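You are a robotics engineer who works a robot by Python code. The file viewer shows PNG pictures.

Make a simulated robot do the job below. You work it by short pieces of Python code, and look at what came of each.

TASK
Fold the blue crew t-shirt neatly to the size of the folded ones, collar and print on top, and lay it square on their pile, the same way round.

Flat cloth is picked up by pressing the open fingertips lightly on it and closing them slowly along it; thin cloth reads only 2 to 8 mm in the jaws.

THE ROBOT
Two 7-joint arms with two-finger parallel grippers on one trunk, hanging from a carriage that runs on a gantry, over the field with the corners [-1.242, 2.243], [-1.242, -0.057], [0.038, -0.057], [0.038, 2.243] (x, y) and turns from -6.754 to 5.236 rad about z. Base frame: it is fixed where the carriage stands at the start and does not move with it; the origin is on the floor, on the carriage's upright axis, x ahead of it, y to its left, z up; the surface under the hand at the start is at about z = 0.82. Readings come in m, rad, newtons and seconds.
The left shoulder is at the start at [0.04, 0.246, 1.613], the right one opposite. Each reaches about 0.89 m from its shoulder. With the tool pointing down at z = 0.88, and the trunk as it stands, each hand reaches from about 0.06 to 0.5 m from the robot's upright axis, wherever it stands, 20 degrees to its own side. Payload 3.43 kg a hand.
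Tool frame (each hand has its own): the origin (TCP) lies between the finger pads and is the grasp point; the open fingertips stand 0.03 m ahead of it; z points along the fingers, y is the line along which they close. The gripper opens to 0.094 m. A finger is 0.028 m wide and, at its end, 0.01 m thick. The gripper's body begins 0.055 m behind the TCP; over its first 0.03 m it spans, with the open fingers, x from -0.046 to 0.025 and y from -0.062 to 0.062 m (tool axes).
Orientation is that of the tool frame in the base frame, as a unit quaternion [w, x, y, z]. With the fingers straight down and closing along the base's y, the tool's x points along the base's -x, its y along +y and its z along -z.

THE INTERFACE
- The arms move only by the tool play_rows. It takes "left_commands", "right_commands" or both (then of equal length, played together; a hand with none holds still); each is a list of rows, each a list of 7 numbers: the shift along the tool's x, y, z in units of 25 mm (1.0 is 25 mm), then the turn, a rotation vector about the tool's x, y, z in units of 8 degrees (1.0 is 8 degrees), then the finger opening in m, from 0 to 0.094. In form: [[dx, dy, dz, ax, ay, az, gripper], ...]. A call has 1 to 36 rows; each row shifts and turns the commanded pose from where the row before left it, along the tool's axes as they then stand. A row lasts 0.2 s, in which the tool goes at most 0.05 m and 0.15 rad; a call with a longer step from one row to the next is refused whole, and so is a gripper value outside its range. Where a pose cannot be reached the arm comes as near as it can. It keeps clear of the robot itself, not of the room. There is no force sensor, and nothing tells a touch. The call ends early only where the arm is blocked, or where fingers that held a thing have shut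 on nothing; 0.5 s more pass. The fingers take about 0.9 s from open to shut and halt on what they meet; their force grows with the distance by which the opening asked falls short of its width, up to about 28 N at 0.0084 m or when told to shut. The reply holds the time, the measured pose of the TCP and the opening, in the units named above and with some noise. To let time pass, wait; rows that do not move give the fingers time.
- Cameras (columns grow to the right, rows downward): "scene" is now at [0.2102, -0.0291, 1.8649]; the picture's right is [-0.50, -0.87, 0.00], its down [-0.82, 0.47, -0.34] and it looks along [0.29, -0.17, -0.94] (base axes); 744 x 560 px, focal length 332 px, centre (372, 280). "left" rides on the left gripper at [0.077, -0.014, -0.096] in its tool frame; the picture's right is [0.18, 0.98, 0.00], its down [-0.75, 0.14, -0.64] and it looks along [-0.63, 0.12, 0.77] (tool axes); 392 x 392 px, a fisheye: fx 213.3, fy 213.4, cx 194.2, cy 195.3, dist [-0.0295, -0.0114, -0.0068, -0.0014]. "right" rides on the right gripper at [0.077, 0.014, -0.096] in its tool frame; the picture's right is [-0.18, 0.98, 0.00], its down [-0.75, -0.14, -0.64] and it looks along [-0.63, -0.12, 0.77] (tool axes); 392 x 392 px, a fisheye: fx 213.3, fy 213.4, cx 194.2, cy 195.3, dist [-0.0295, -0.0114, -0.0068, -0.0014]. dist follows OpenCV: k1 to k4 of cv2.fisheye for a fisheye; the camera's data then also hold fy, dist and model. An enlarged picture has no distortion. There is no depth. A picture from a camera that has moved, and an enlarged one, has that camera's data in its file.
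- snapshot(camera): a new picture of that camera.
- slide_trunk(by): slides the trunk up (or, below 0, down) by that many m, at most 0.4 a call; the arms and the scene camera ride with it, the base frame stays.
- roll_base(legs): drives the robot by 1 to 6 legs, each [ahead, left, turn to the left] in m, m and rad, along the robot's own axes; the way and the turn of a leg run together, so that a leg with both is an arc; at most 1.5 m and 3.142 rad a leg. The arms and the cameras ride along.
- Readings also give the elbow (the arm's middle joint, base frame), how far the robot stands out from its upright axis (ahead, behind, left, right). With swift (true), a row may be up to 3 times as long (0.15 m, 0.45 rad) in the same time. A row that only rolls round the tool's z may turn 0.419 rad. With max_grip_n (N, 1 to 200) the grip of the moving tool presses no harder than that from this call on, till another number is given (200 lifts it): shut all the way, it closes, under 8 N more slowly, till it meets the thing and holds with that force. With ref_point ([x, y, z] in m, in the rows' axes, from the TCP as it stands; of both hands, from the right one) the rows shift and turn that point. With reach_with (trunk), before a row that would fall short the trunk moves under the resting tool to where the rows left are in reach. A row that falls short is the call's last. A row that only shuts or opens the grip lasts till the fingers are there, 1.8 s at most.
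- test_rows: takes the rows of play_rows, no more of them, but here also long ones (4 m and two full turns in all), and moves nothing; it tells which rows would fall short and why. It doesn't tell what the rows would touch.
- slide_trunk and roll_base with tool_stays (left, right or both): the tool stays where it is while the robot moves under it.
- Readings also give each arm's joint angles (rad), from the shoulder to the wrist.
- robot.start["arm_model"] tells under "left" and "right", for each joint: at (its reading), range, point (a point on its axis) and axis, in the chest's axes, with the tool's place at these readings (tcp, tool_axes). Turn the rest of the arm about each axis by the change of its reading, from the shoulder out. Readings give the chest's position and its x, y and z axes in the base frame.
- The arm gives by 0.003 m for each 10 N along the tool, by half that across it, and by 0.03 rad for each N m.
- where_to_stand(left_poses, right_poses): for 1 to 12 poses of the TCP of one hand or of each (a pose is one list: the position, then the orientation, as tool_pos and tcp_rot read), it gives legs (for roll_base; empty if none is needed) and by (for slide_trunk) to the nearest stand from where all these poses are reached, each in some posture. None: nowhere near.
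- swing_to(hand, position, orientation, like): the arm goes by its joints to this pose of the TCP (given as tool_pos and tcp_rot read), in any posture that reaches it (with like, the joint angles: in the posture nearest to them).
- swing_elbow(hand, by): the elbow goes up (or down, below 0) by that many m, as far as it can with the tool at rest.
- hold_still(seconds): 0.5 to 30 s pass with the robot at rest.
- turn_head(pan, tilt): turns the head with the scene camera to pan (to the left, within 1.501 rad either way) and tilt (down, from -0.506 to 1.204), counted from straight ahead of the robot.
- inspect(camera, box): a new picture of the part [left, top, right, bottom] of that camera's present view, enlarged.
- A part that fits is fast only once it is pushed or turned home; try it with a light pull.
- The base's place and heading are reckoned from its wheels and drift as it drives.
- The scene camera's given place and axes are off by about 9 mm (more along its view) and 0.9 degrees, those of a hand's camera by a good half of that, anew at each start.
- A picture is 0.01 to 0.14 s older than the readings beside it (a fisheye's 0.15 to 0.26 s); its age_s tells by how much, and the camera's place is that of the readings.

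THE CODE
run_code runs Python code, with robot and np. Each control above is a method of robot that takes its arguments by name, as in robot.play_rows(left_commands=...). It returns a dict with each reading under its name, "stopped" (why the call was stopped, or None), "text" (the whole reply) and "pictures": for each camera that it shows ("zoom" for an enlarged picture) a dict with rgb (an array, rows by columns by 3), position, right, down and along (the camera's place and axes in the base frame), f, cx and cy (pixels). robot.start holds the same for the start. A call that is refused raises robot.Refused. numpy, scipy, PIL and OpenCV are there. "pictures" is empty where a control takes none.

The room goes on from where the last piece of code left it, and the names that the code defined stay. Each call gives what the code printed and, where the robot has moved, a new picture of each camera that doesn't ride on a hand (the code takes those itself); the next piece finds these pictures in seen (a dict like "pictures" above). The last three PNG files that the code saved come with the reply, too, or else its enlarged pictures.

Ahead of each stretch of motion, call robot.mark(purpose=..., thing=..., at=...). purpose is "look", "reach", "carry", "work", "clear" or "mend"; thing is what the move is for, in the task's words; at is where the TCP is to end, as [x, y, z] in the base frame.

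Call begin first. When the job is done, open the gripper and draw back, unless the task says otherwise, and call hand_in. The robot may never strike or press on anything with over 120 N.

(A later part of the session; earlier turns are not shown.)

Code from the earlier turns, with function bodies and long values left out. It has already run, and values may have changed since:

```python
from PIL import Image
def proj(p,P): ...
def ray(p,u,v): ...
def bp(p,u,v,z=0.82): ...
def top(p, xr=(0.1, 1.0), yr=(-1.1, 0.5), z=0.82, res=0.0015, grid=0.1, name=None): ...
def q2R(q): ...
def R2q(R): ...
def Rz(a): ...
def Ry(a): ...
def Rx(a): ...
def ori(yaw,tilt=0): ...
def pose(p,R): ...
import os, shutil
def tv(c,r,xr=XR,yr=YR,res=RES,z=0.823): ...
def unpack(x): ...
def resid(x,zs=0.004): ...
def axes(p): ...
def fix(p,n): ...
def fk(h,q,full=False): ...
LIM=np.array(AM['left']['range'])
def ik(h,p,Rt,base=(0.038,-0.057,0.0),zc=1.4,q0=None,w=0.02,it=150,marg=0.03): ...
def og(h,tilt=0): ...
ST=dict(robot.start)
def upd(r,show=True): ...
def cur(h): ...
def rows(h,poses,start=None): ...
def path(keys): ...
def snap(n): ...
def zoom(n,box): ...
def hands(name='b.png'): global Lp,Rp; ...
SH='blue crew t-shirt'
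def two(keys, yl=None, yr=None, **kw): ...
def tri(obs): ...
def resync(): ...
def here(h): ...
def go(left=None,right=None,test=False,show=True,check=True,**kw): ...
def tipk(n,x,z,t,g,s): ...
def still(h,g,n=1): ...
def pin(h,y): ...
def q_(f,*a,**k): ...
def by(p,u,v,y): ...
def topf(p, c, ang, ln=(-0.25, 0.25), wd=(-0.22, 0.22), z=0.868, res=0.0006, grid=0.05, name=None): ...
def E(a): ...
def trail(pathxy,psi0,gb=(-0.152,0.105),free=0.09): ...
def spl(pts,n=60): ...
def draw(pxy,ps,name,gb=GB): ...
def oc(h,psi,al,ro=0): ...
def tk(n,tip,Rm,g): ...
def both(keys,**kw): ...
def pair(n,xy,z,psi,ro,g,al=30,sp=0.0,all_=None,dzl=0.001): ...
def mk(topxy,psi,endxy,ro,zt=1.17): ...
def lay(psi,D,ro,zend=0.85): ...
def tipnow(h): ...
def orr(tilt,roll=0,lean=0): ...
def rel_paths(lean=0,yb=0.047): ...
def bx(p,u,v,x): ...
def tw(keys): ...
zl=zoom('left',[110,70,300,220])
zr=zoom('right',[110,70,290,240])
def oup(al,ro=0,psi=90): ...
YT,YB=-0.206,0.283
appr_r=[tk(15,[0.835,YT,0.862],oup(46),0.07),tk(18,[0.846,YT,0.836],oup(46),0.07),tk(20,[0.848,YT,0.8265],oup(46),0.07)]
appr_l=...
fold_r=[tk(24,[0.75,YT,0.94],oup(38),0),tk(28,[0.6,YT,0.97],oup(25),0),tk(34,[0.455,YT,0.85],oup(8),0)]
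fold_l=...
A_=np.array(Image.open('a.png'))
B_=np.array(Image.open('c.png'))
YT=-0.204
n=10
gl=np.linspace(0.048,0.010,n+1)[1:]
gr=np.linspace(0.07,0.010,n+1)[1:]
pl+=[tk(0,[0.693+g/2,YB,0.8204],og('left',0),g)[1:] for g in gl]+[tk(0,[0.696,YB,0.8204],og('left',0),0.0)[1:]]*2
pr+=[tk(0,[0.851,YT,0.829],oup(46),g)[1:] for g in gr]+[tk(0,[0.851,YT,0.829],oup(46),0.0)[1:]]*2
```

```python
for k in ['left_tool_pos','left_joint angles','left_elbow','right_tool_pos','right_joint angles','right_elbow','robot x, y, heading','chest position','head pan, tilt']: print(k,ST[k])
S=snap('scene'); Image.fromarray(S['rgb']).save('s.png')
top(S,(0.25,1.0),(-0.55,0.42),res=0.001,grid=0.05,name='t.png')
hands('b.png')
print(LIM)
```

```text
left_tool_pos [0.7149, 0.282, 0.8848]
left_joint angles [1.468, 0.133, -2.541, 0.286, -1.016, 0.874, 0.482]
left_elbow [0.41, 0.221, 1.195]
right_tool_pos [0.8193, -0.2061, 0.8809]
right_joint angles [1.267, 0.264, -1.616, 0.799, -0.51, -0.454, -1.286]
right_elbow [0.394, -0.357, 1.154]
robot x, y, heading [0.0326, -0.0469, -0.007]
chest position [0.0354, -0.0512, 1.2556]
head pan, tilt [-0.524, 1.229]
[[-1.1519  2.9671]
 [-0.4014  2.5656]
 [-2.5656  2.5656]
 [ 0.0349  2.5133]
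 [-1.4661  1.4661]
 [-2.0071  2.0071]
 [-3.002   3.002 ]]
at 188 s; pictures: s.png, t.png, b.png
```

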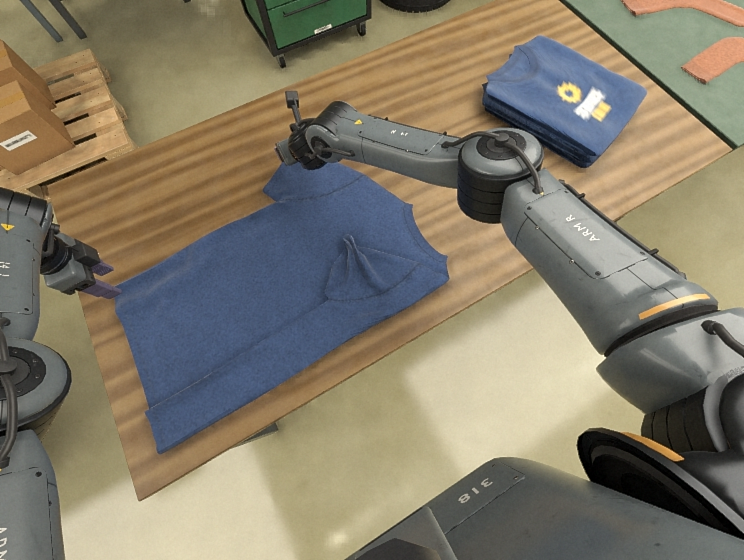

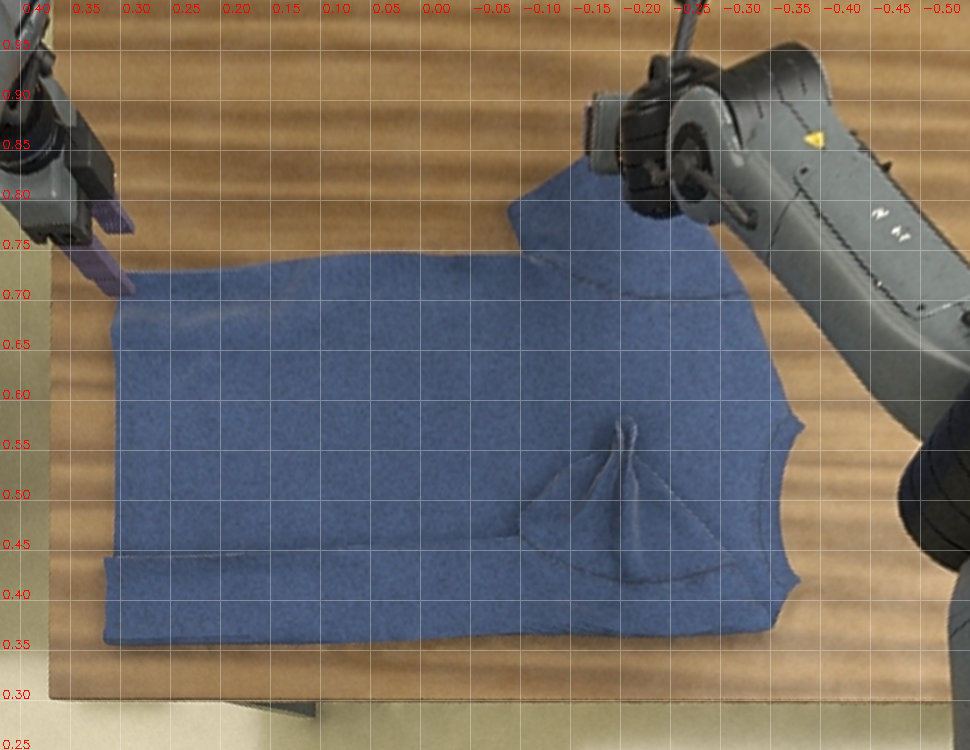

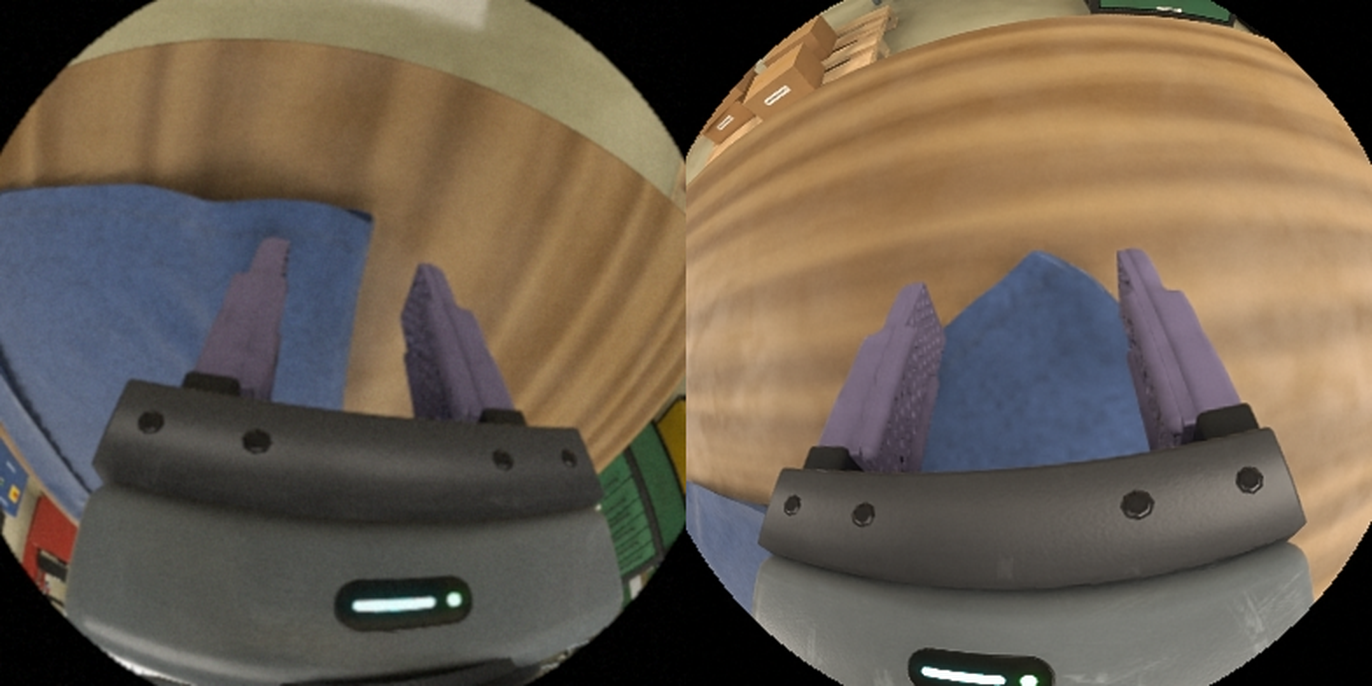

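```python
b=tuple(ST['robot x, y, heading'])
for zc in (1.2556,1.231):
    q=np.array(ST['left_joint angles'])
    for tip,Rm in [((0.717,0.283,0.8202),og('left',0)),((0.695,0.283,0.8202),og('left',0)),((0.63,0.283,0.89),og('left',0)),((0.565,0.283,0.84),og('left',0))]:
        q,e,el=ik('left',np.array(tip)-0.03*Rm[:,2],Rm,b,zc,q); print(zc,'L',tip,np.round(q,2),round(e,4),np.round(el,2))
    q=np.array(ST['right_joint angles'])
    for tip,Rm in [((0.851,-0.204,0.8288),oup(46)),((0.76,-0.204,0.93),oup(38)),((0.65,-0.204,0.97),oup(28)),((0.53,-0.204,0.92),oup(16)),((0.455,-0.204,0.85),oup(8))]:
        q,e,el=ik('right',np.array(tip)-0.03*Rm[:,2],Rm,b,zc,q); print(zc,'R',tip,np.round(q,2),round(e,4),np.round(el,2))
Image.fromarray(np.hstack([top(Lp,(0.62,0.80),(0.18,0.36),z=0.822,res=0.0003,grid=0.02,name='l.png'),top(Rp,(0.74,0.92),(-0.29,-0.11),z=0.822,res=0.0003,grid=0.02,name='r.png')])).save('x.png')
Image.fromarray(np.hstack([np.array(Image.open('l.png'))[:600,:600],np.array(Image.open('r.png'))[:600,:600]])).save('x.png')
import os; os.remove('l.png'); os.remove('r.png')
```

```text
1.2556 L (0.717, 0.283, 0.8202) [ 1.43  0.15 -2.54  0.32 -0.92  0.82  0.56] 0.0085 [0.41 0.23 1.18]
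1.2556 L (0.695, 0.283, 0.8202) [ 1.45  0.21 -2.34  0.4  -1.06  0.65  0.43] 0.0001 [0.41 0.24 1.19]
1.2556 L (0.63, 0.283, 0.89) [ 1.6   0.63 -1.88  1.13 -1.31  0.15  0.52] 0.0 [0.37 0.37 1.25]
1.2556 L (0.565, 0.283, 0.84) [ 1.52  0.8  -1.87  1.43 -1.23  0.01  0.65] 0.0 [0.33 0.42 1.23]
1.2556 R (0.851, -0.204, 0.8288) [ 1.22  0.13 -1.64  0.54 -0.43 -0.34 -1.35] 0.0001 [ 0.39 -0.31  1.14]
1.2556 R (0.76, -0.204, 0.93) [ 1.35  0.46 -1.46  1.25 -0.95 -0.6  -1.03] 0.0001 [ 0.38 -0.42  1.19]
1.2556 R (0.65, -0.204, 0.97) [ 1.38  0.56 -1.33  1.6  -1.42 -0.57 -0.65] 0.0001 [ 0.37 -0.45  1.2 ]
1.2556 R (0.53, -0.204, 0.92) [ 1.47  0.64 -1.59  1.9  -1.43 -0.37 -0.34] 0.0002 [ 0.36 -0.47  1.23]
1.2556 R (0.455, -0.204, 0.85) [ 1.34  0.66 -1.65  1.98 -1.4  -0.39 -0.28] 0.0 [ 0.35 -0.48  1.19]
1.231 L (0.717, 0.283, 0.8202) [ 1.47  0.15 -2.54  0.34 -0.97  0.84  0.53] 0.005 [0.41 0.23 1.17]
1.231 L (0.695, 0.283, 0.8202) [ 1.5   0.25 -2.25  0.47 -1.14  0.57  0.38] 0.0001 [0.41 0.26 1.19]
1.231 L (0.63, 0.283, 0.89) [ 1.65  0.64 -1.9   1.16 -1.34  0.17  0.53] 0.0 [0.36 0.38 1.25]
1.231 L (0.565, 0.283, 0.84) [ 1.57  0.81 -1.88  1.47 -1.26  0.03  0.67] 0.0 [0.33 0.42 1.22]
1.231 R (0.851, -0.204, 0.8288) [ 1.26  0.19 -1.62  0.65 -0.49 -0.39 -1.32] 0.0 [ 0.39 -0.33  1.13]
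1.231 R (0.76, -0.204, 0.93) [ 1.38  0.47 -1.44  1.27 -1.01 -0.6  -1.01] 0.0 [ 0.38 -0.42  1.18]
1.231 R (0.65, -0.204, 0.97) [ 1.46  0.56 -1.38  1.62 -1.44 -0.5  -0.61] 0.0 [ 0.37 -0.45  1.2 ]
1.231 R (0.53, -0.204, 0.92) [ 1.58  0.64 -1.66  1.93 -1.41 -0.29 -0.3 ] 0.0 [ 0.36 -0.47  1.23]
1.231 R (0.455, -0.204, 0.85) [ 1.46  0.66 -1.72  2.02 -1.38 -0.31 -0.22] 0.0 [ 0.35 -0.48  1.19]
at 188 s; pictures: x.png
```

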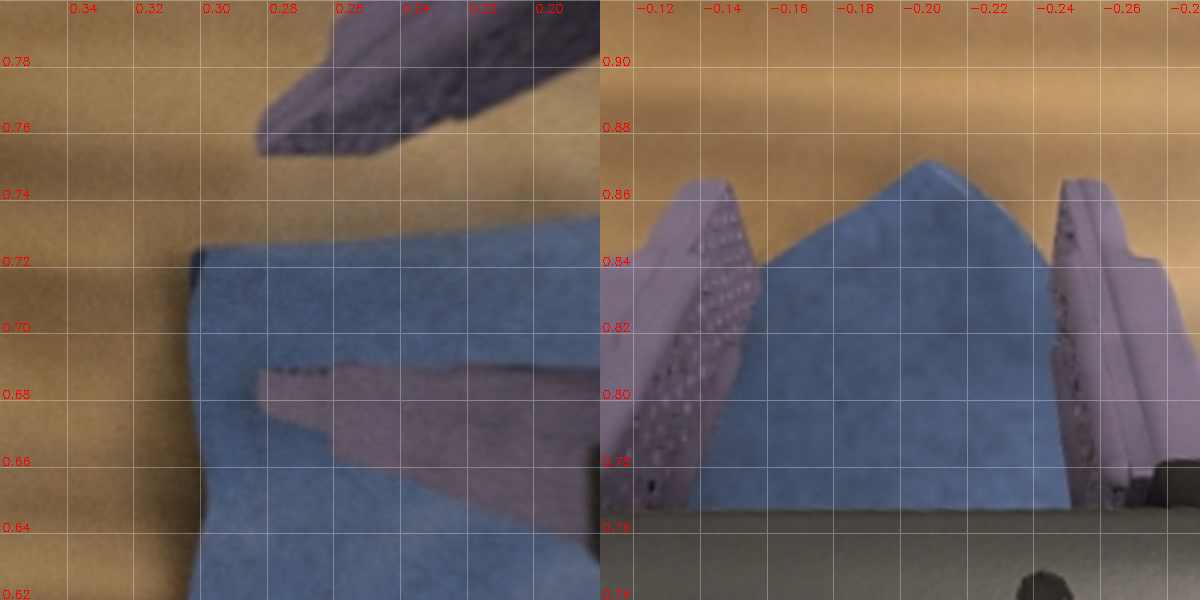

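```python
robot.mark(purpose='reach',thing=SH+': far sleeve tip and far hem corner',at=[0.829,-0.204,0.85])
r=robot.slide_trunk(by=-0.024); upd(r); resync()
print(tipnow('left'),tipnow('right'))
YB=0.283; YT=-0.204
def plan(cx,op):
    inner=cx-op/2
    kl=[here('left'),tk(2,(cx,YB,0.8202),og('left',0),op)]
    pl=path(kl); pl+= [pl[-1]]
    for i in range(1,11):
        g=op*(1-i/10); gg=max(g,0.004)
        pl.append(tk(0,(inner+gg/2,YB,0.8202),og('left',0),g)[1:])
    kr=[here('right'),tk(2,(0.851,YT,0.8288),oup(46),0.07)]
    pr=path(kr); pr+=[pr[-1]]
    for i in range(1,11): pr.append((pr[-1][0],pr[-1][1],0.07*(1-i/10)))
    return pl+[pl[-1]]*2,pr+[pr[-1]]*2
for cx in (0.712,0.710):
    pl,pr=plan(cx,0.048); print(cx,q_(go,pl,pr,test=True))
```

```text
t 188.9 stopped None
  left [0.7151, 0.2819, 0.8608] [0.003, 0.706, 0.708, 0.001] 0.0484 [1.471, 0.134, -2.546, 0.291, -1.014, 0.876, 0.485]
  right [0.8194, -0.2064, 0.8568] [-0.001, 0.921, 0.003, 0.39] 0.0686 [1.272, 0.264, -1.623, 0.801, -0.513, -0.45, -1.278]
  base [0.0326, -0.0469, -0.007] chest [0.0353, -0.0513, 1.2303]
[0.7153 0.2818 0.8308] [ 0.8409 -0.2063  0.8359]
0.712 every row is in reach
0.71 every row is in reach
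at 189 s; pictures: scene
```

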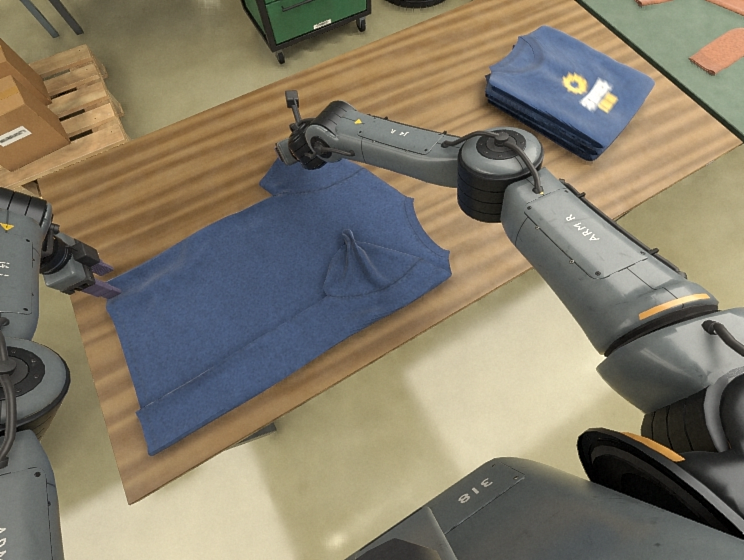

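```python
pl,pr=plan(0.7115,0.048)
r=go(pl,pr)
print(tipnow('left'),tipnow('right'))
hands('b.png')
```

```text
left_commands 15 max step 0.006 m 0.003 rad
right_commands 15 max step 0.006 m 0.003 rad
t 197.5 stopped None
  left [0.691, 0.2832, 0.8527] [0.002, 0.706, 0.708, -0.002] 0.0059 [1.546, 0.314, -2.253, 0.62, -1.1, 0.536, 0.45]
  right [0.8303, -0.2027, 0.8523] [-0.002, 0.918, -0.002, 0.396] 0.0043 [1.26, 0.208, -1.627, 0.695, -0.48, -0.412, -1.3]
  base [0.0325, -0.0469, -0.007] chest [0.0358, -0.051, 1.2316]
   left off [0.0015 0.0002 0.0025] deg 0.36
   right off [0.0009 0.0013 0.0027] deg 0.74
[0.6895 0.283  0.8202] [ 0.851  -0.204   0.8288]
at 198 s; pictures: scene, b.png
```

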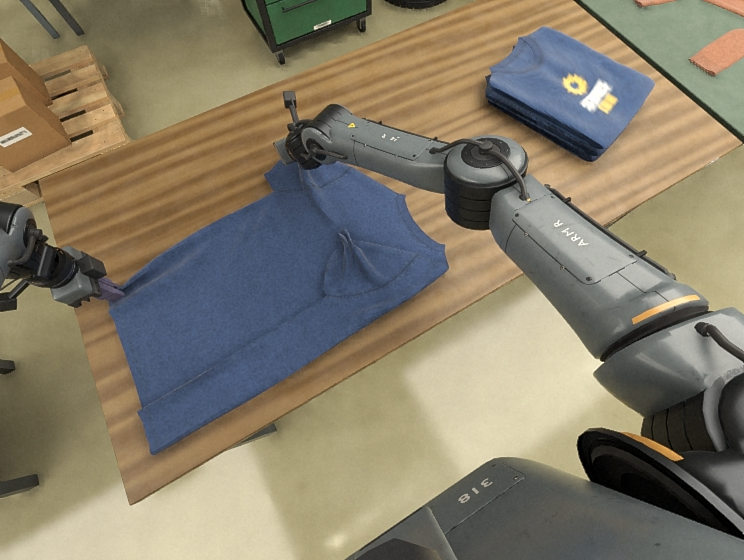

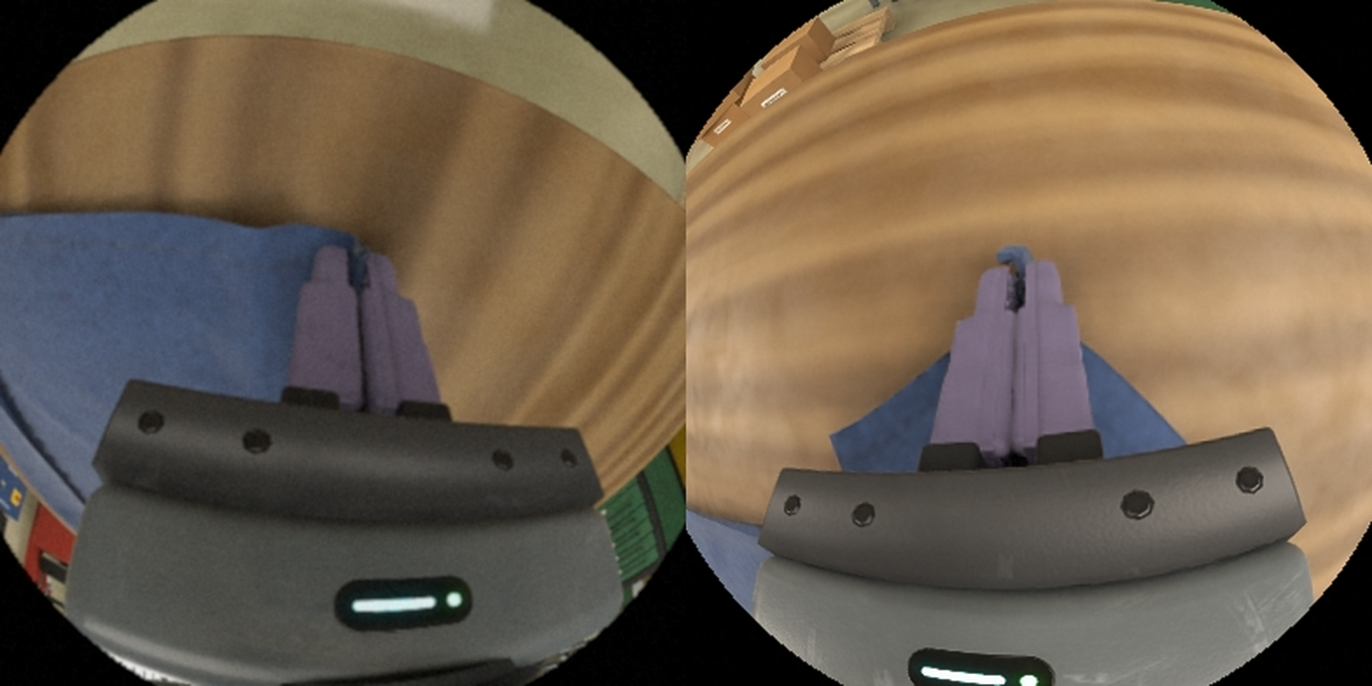

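```python
def foldB(tr,tl):
    T=0.822
    kr=[here('right')]+[tk(n,(x,YT,T+h),oup(t),0) for n,x,h,t in zip((4,8,12,16,19,22),(0.795,0.705,0.628,0.557,0.508,0.472),(0.085,0.16,0.185,0.163,0.125,0.08),tr)]
    kl=[here('left')]+[tk(n,(x,YB+0.002,T+h),og('left',t),0) for n,x,h,t in zip((4,8,12,16,19,22),(0.687,0.668,0.638,0.611,0.596,0.586),(0.012,0.04,0.056,0.052,0.043,0.034),tl)]
    return path(kl),path(kr)
for tr,tl in [((46,46,44,40,36,32),(2,8,18,30,38,45)),((44,38,32,26,22,18),(2,8,18,30,38,45)),((42,34,26,18,12,8),(2,6,14,22,28,32))]:
    pl,pr=foldB(tr,tl); print(tr,tl,q_(go,pl,pr,test=True))
    q=np.array(ST['right_joint angles']); ql=np.array(ST['left_joint angles'])
    for a,c in zip(pr,pl):
        q,e,el=ik('right',a[0],a[1],b,1.2316,q); ql,e2,el2=ik('left',c[0],c[1],b,1.2316,ql)
    print(np.round(q,2),round(e,4),el.round(2),np.round(ql,2),round(e2,4),el2.round(2))
```

```text
(46, 46, 44, 40, 36, 32) (2, 8, 18, 30, 38, 45) every row is in reach
[ 1.55  0.67 -1.8   2.29 -1.42 -0.73  0.04] 0.0 [ 0.35 -0.48  1.22] [ 1.61  1.17 -2.19  2.01 -0.31 -0.69  0.44] 0.0001 [0.23 0.5  1.22]
(44, 38, 32, 26, 22, 18) (2, 8, 18, 30, 38, 45) every row is in reach
[ 1.58  0.68 -1.73  2.16 -1.41 -0.39 -0.11] 0.0 [ 0.35 -0.48  1.23] [ 1.61  1.17 -2.19  2.01 -0.31 -0.69  0.44] 0.0001 [0.23 0.5  1.22]
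(42, 34, 26, 18, 12, 8) (2, 6, 14, 22, 28, 32) every row is in reach
[ 1.61  0.65 -1.74  2.03 -1.4  -0.17 -0.2 ] 0.0 [ 0.36 -0.48  1.24] [ 1.69  1.08 -2.13  1.91 -0.7  -0.48  0.68] 0.0 [0.26 0.48 1.24]
at 198 s; pictures: scene
```

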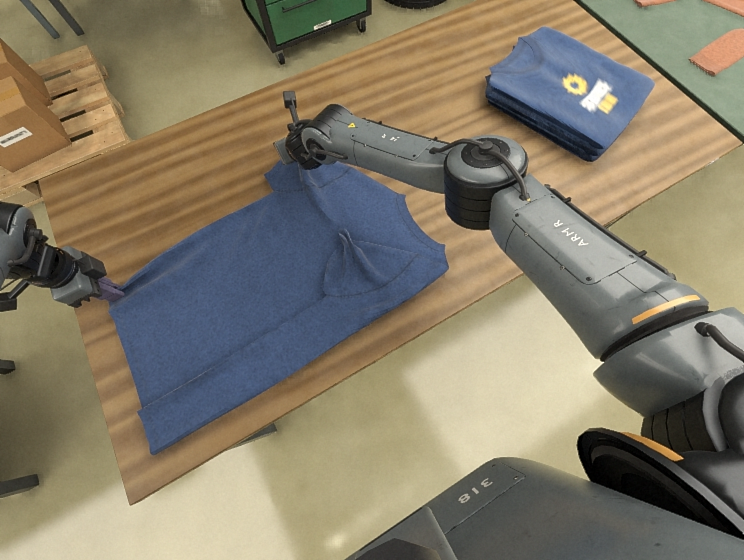

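```python
robot.mark(purpose='work',thing=SH+': fold the far side onto the back',at=[0.43,-0.204,0.875])
PL,PR=foldB((46,46,44,40,36,32),(2,8,18,30,38,45))
r=go(PL[:16],PR[:16])
S=snap('scene'); top(S,(0.25,1.0),(-0.55,0.42),res=0.001,grid=0.05,name='t.png')
hands('b.png')
```

```text
left_commands 16 max step 0.010 m 0.052 rad
right_commands 16 max step 0.032 m 0.017 rad
t 201.2 stopped None
  left [0.5955, 0.2844, 0.899] [0.182, 0.682, 0.685, 0.182] 0.0035 [1.716, 1.028, -2.079, 1.829, -0.791, -0.38, 0.705]
  right [0.5365, -0.2034, 1.0068] [0.001, 0.939, -0.001, 0.344] 0.0043 [1.758, 0.66, -1.798, 2.178, -1.344, -0.642, -0.082]
  base [0.0325, -0.0469, -0.007] chest [0.035, -0.0513, 1.2311]
   left off [-0.0005 -0.0006 -0.001 ] deg 0.30
   right off [-0.0012  0.0006 -0.0012] deg 0.29
at 202 s; pictures: scene, t.png, b.png
```

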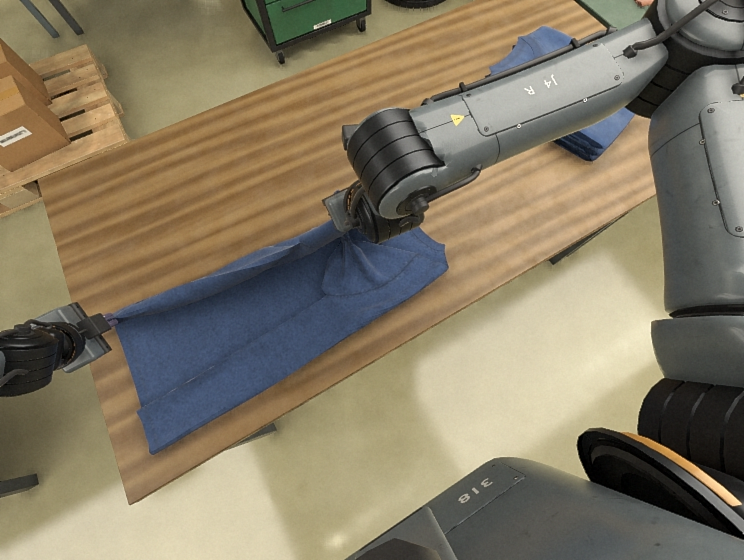

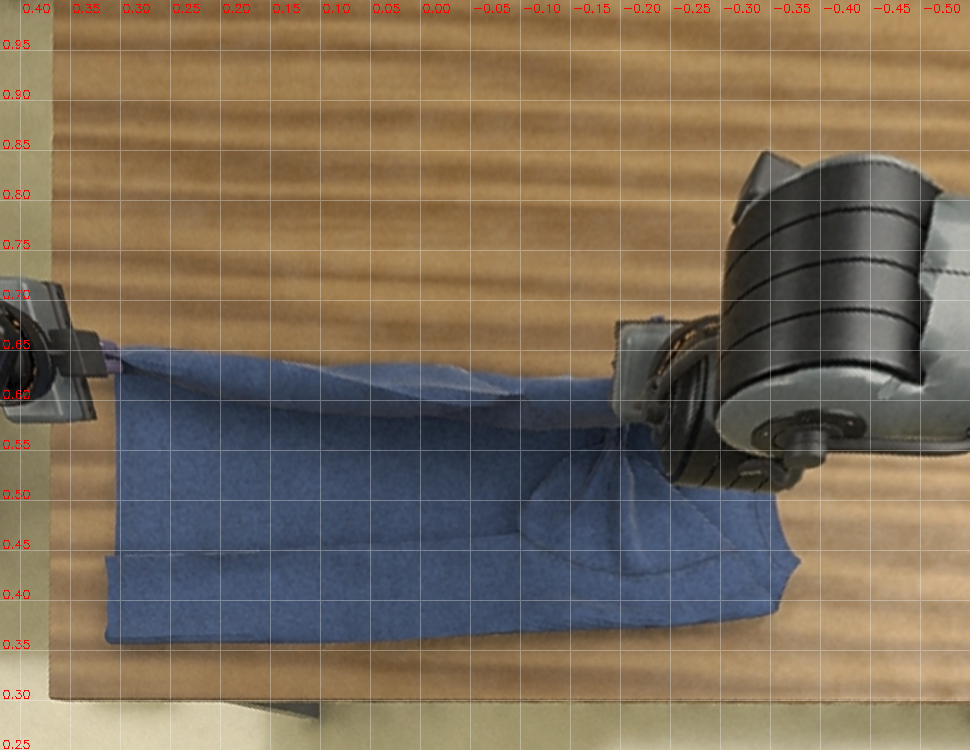

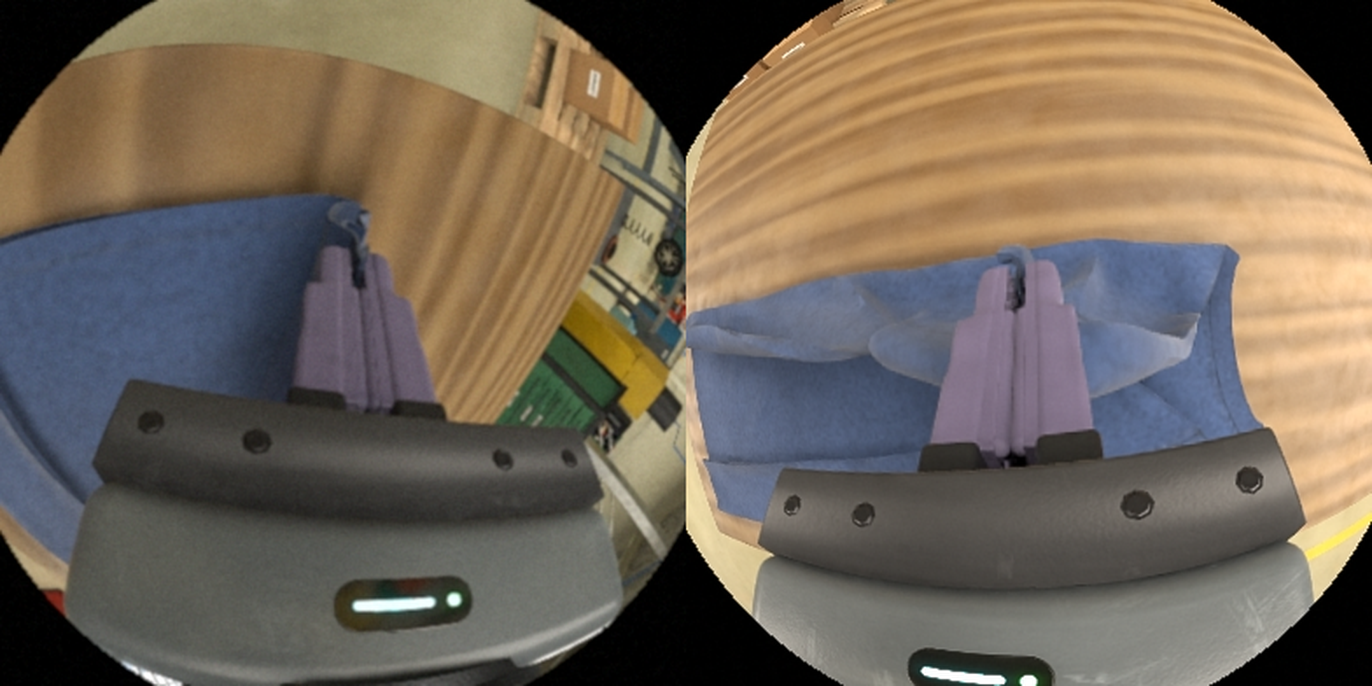

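```python
top(Rp,(0.33,0.75),(-0.45,0.15),z=0.826,res=0.0006,grid=0.05,name='r.png')
top(Lp,(0.40,0.75),(0.0,0.38),z=0.824,res=0.0005,grid=0.05,name='l.png')
Z=zoom('scene',[90,170,470,460]); Image.fromarray(Z['rgb']).save('z.png')
```

```text
at 202 s; pictures: r.png, l.png, z.png
```

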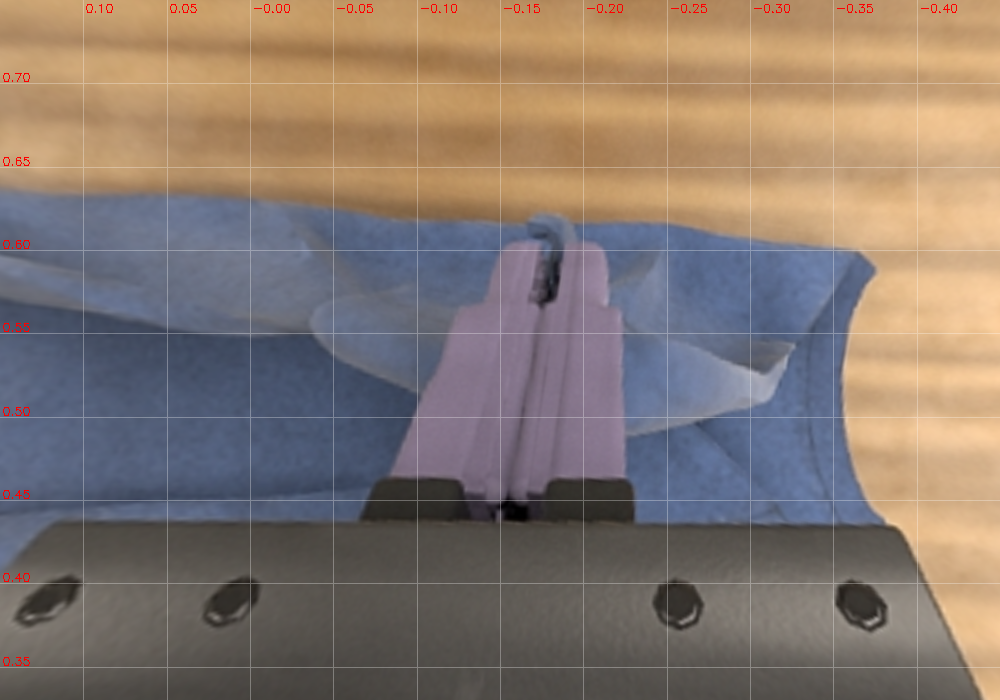

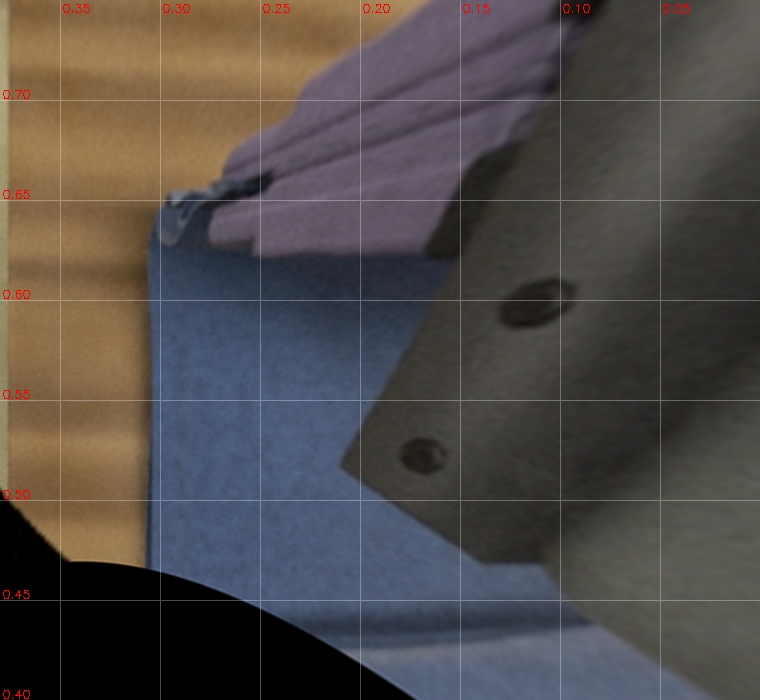

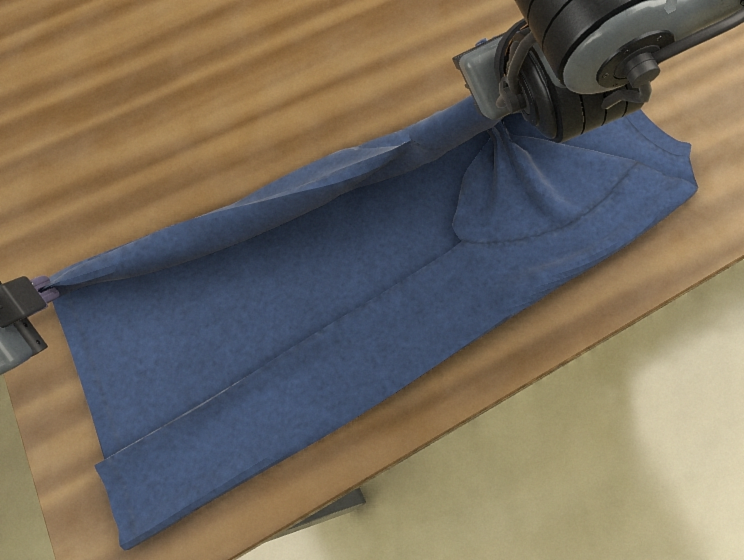

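```python
robot.mark(purpose='mend',thing=SH+': ease the over-folded far shoulder back out',at=[0.69,-0.204,0.98])
T=0.822
kr=[here('right')]+[tk(n,(x,YT,T+h),oup(40),0) for n,x,h in zip((4,8,11),(0.615,0.675,0.715),(0.166,0.153,0.13))]
r=go(None,path(kr))
S=snap('scene'); top(S,(0.25,1.0),(-0.55,0.42),res=0.001,grid=0.05,name='t.png')
hands('b.png'); top(Rp,(0.40,0.85),(-0.45,0.15),z=0.826,res=0.0006,grid=0.05,name='r.png')
```

```text
right_commands 11 max step 0.016 m 0.000 rad
t 204.4 stopped None
  left [0.5953, 0.2844, 0.8997] [0.182, 0.682, 0.685, 0.181] 0.0035 [1.719, 1.03, -2.079, 1.833, -0.796, -0.377, 0.707]
  right [0.6949, -0.2037, 0.9744] [0.001, 0.939, -0.001, 0.344] 0.0043 [1.672, 0.531, -1.848, 1.574, -0.962, -0.513, -0.616]
  base [0.0325, -0.0469, -0.007] chest [0.035, -0.0513, 1.2301]
   right off [-0.0008  0.0003 -0.0006] deg 0.29
at 205 s; pictures: scene, t.png, b.png, r.png
```

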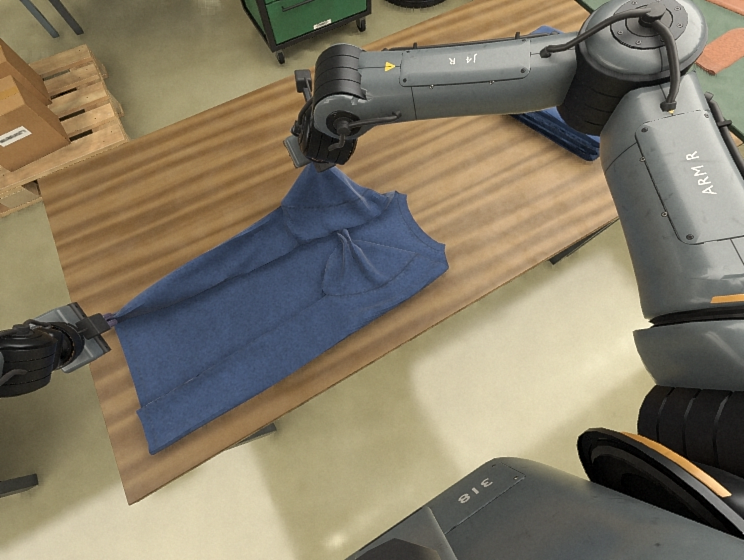

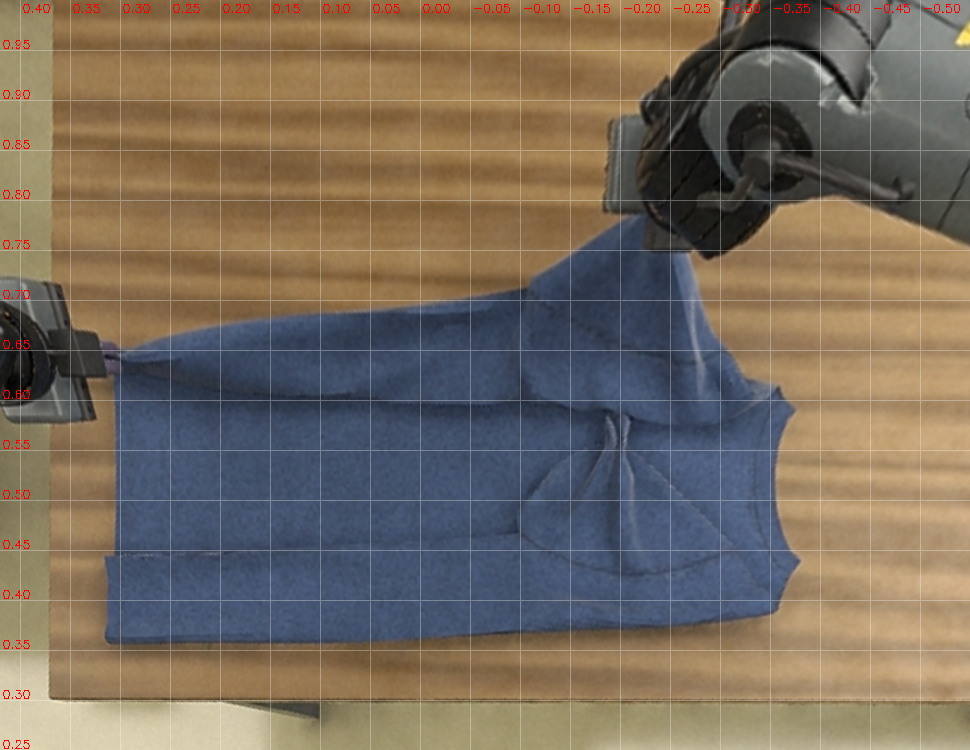

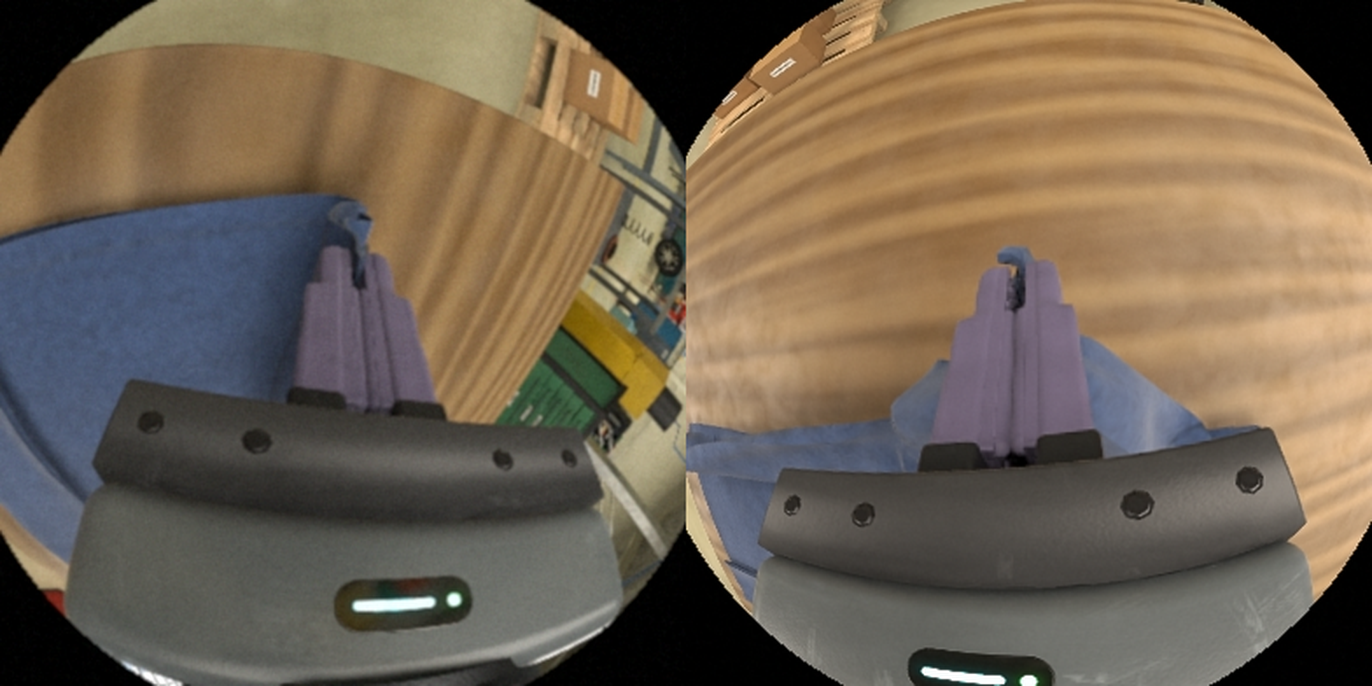

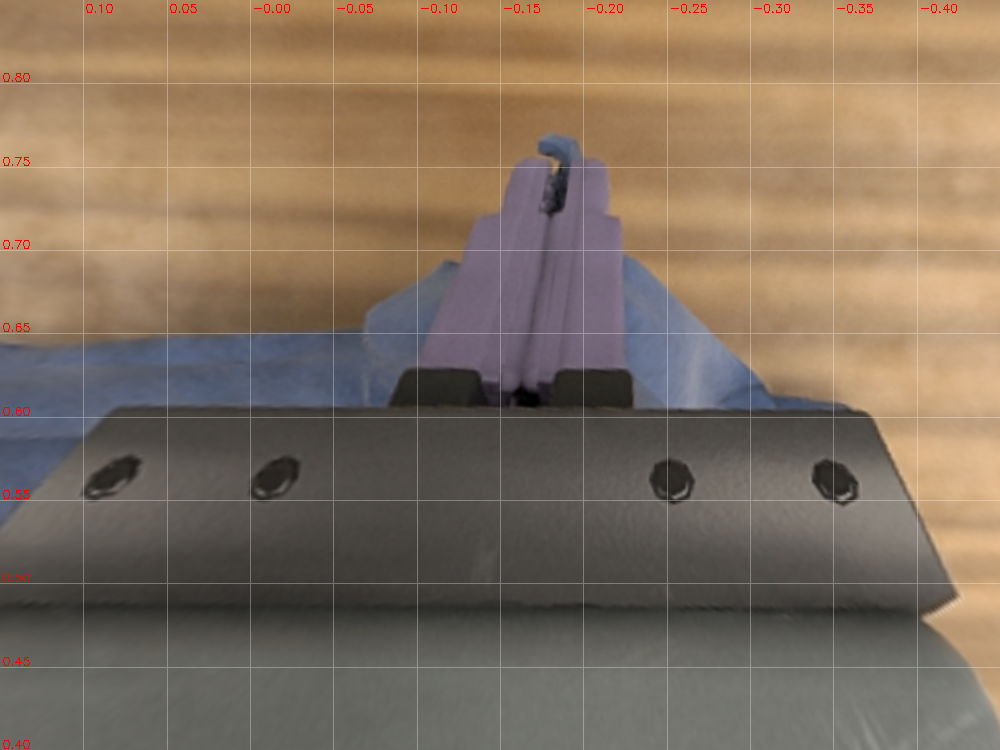

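```python
robot.mark(purpose='mend',thing=SH+': draw the tuck out of the far side',at=[0.79,-0.204,0.94])
kr=[here('right')]+[tk(n,(x,YT,T+h),oup(t),0) for n,x,h,t in zip((4,8),(0.765,0.81),(0.118,0.092),(42,44))]
r=go(None,path(kr))
S=snap('scene'); top(S,(0.25,1.0),(-0.55,0.42),res=0.001,grid=0.05,name='t.png')
Z=zoom('scene',[90,130,470,420]); Image.fromarray(Z['rgb']).save('z.png')
```

```text
right_commands 8 max step 0.013 m 0.009 rad
t 206.9 stopped None
  left [0.5951, 0.2842, 0.8995] [0.182, 0.682, 0.685, 0.181] 0.0035 [1.719, 1.03, -2.079, 1.833, -0.796, -0.377, 0.707]
  right [0.7881, -0.2034, 0.9345] [-0.002, 0.927, -0.002, 0.375] 0.0043 [1.559, 0.361, -1.892, 1.134, -0.703, -0.412, -0.862]
  base [0.0325, -0.0469, -0.007] chest [0.0348, -0.0514, 1.2301]
   right off [-0.0011  0.0006 -0.0011] deg 0.33
at 207 s; pictures: scene, t.png, z.png
```

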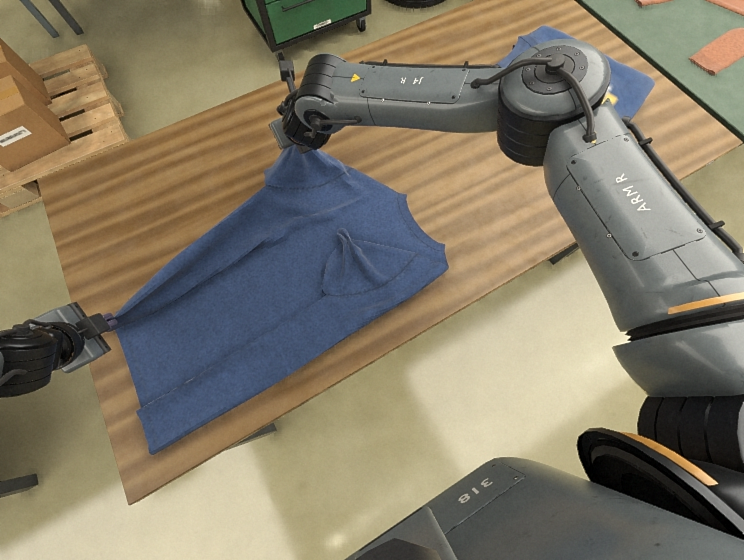

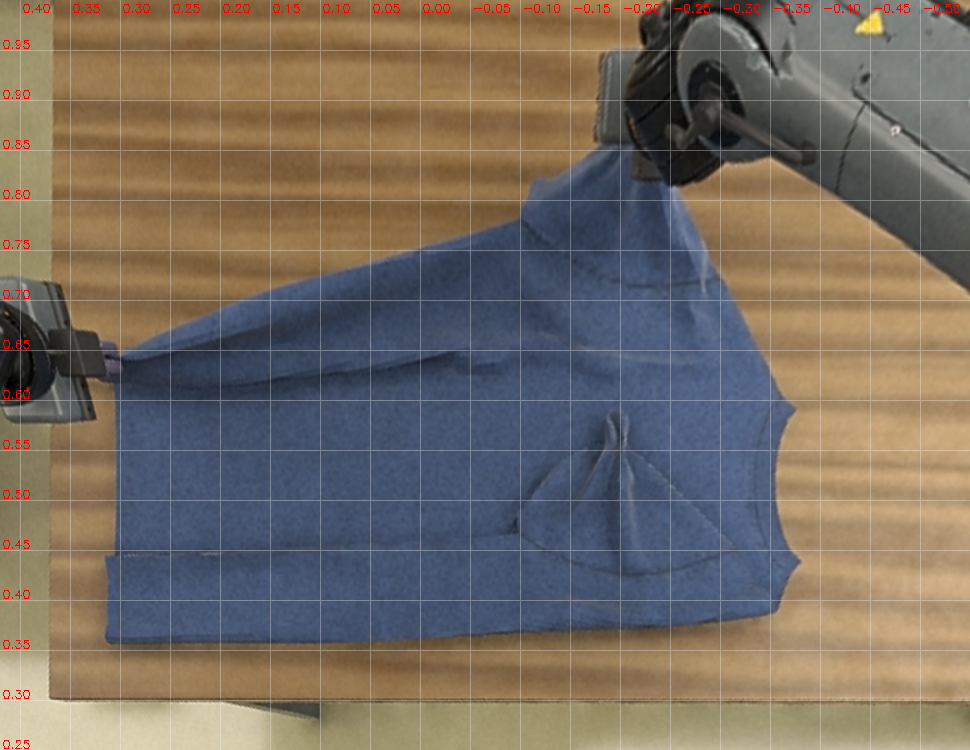

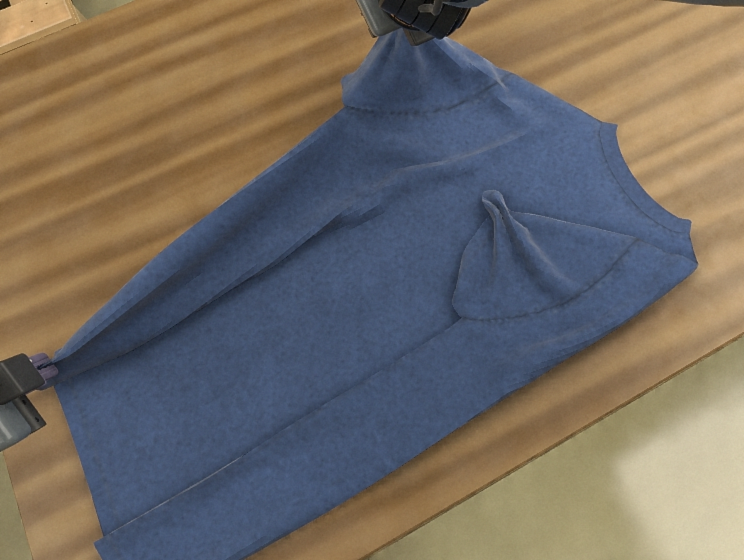

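```python
robot.mark(purpose='work',thing=SH+': fold the far side onto the back',at=[0.46,-0.204,0.87])
kr=[here('right')]+[tk(n,(x,YT,T+h),oup(t),0) for n,x,h,t in zip((3,6,9,12,16),(0.76,0.70,0.64,0.587,0.54),(0.097,0.104,0.104,0.094,0.069),(44,43,41,38,35))]
kl=[here('left'),(8,)+here('left')[1:]]+[tk(n,(x,YB+0.002,T+h),og('left',t),0) for n,x,h,t in zip((12,16),(0.601,0.591),(0.046,0.037),(36,42))]
r=go(path(kl),path(kr))
S=snap('scene'); top(S,(0.25,1.0),(-0.55,0.42),res=0.001,grid=0.05,name='t.png')
hands('b.png'); top(Rp,(0.35,0.75),(-0.45,0.15),z=0.826,res=0.0006,grid=0.05,name='r.png')
```

```text
left_commands 16 max step 0.005 m 0.026 rad
right_commands 16 max step 0.020 m 0.017 rad
t 211.1 stopped None
  left [0.5698, 0.2852, 0.8813] [0.252, 0.659, 0.663, 0.251] 0.0035 [1.62, 1.166, -2.136, 1.988, -0.445, -0.635, 0.511]
  right [0.5222, -0.2027, 0.9147] [0.0, 0.954, 0.0, 0.3] 0.0043 [1.606, 0.646, -1.904, 2.096, -1.173, -0.731, -0.195]
  base [0.0325, -0.0469, -0.007] chest [0.0352, -0.0512, 1.231]
   left off [-0.0011  0.0002  0.    ] deg 0.48
   right off [-0.0006  0.0013 -0.0009] deg 0.09
at 211 s; pictures: scene, t.png, b.png, r.png
```

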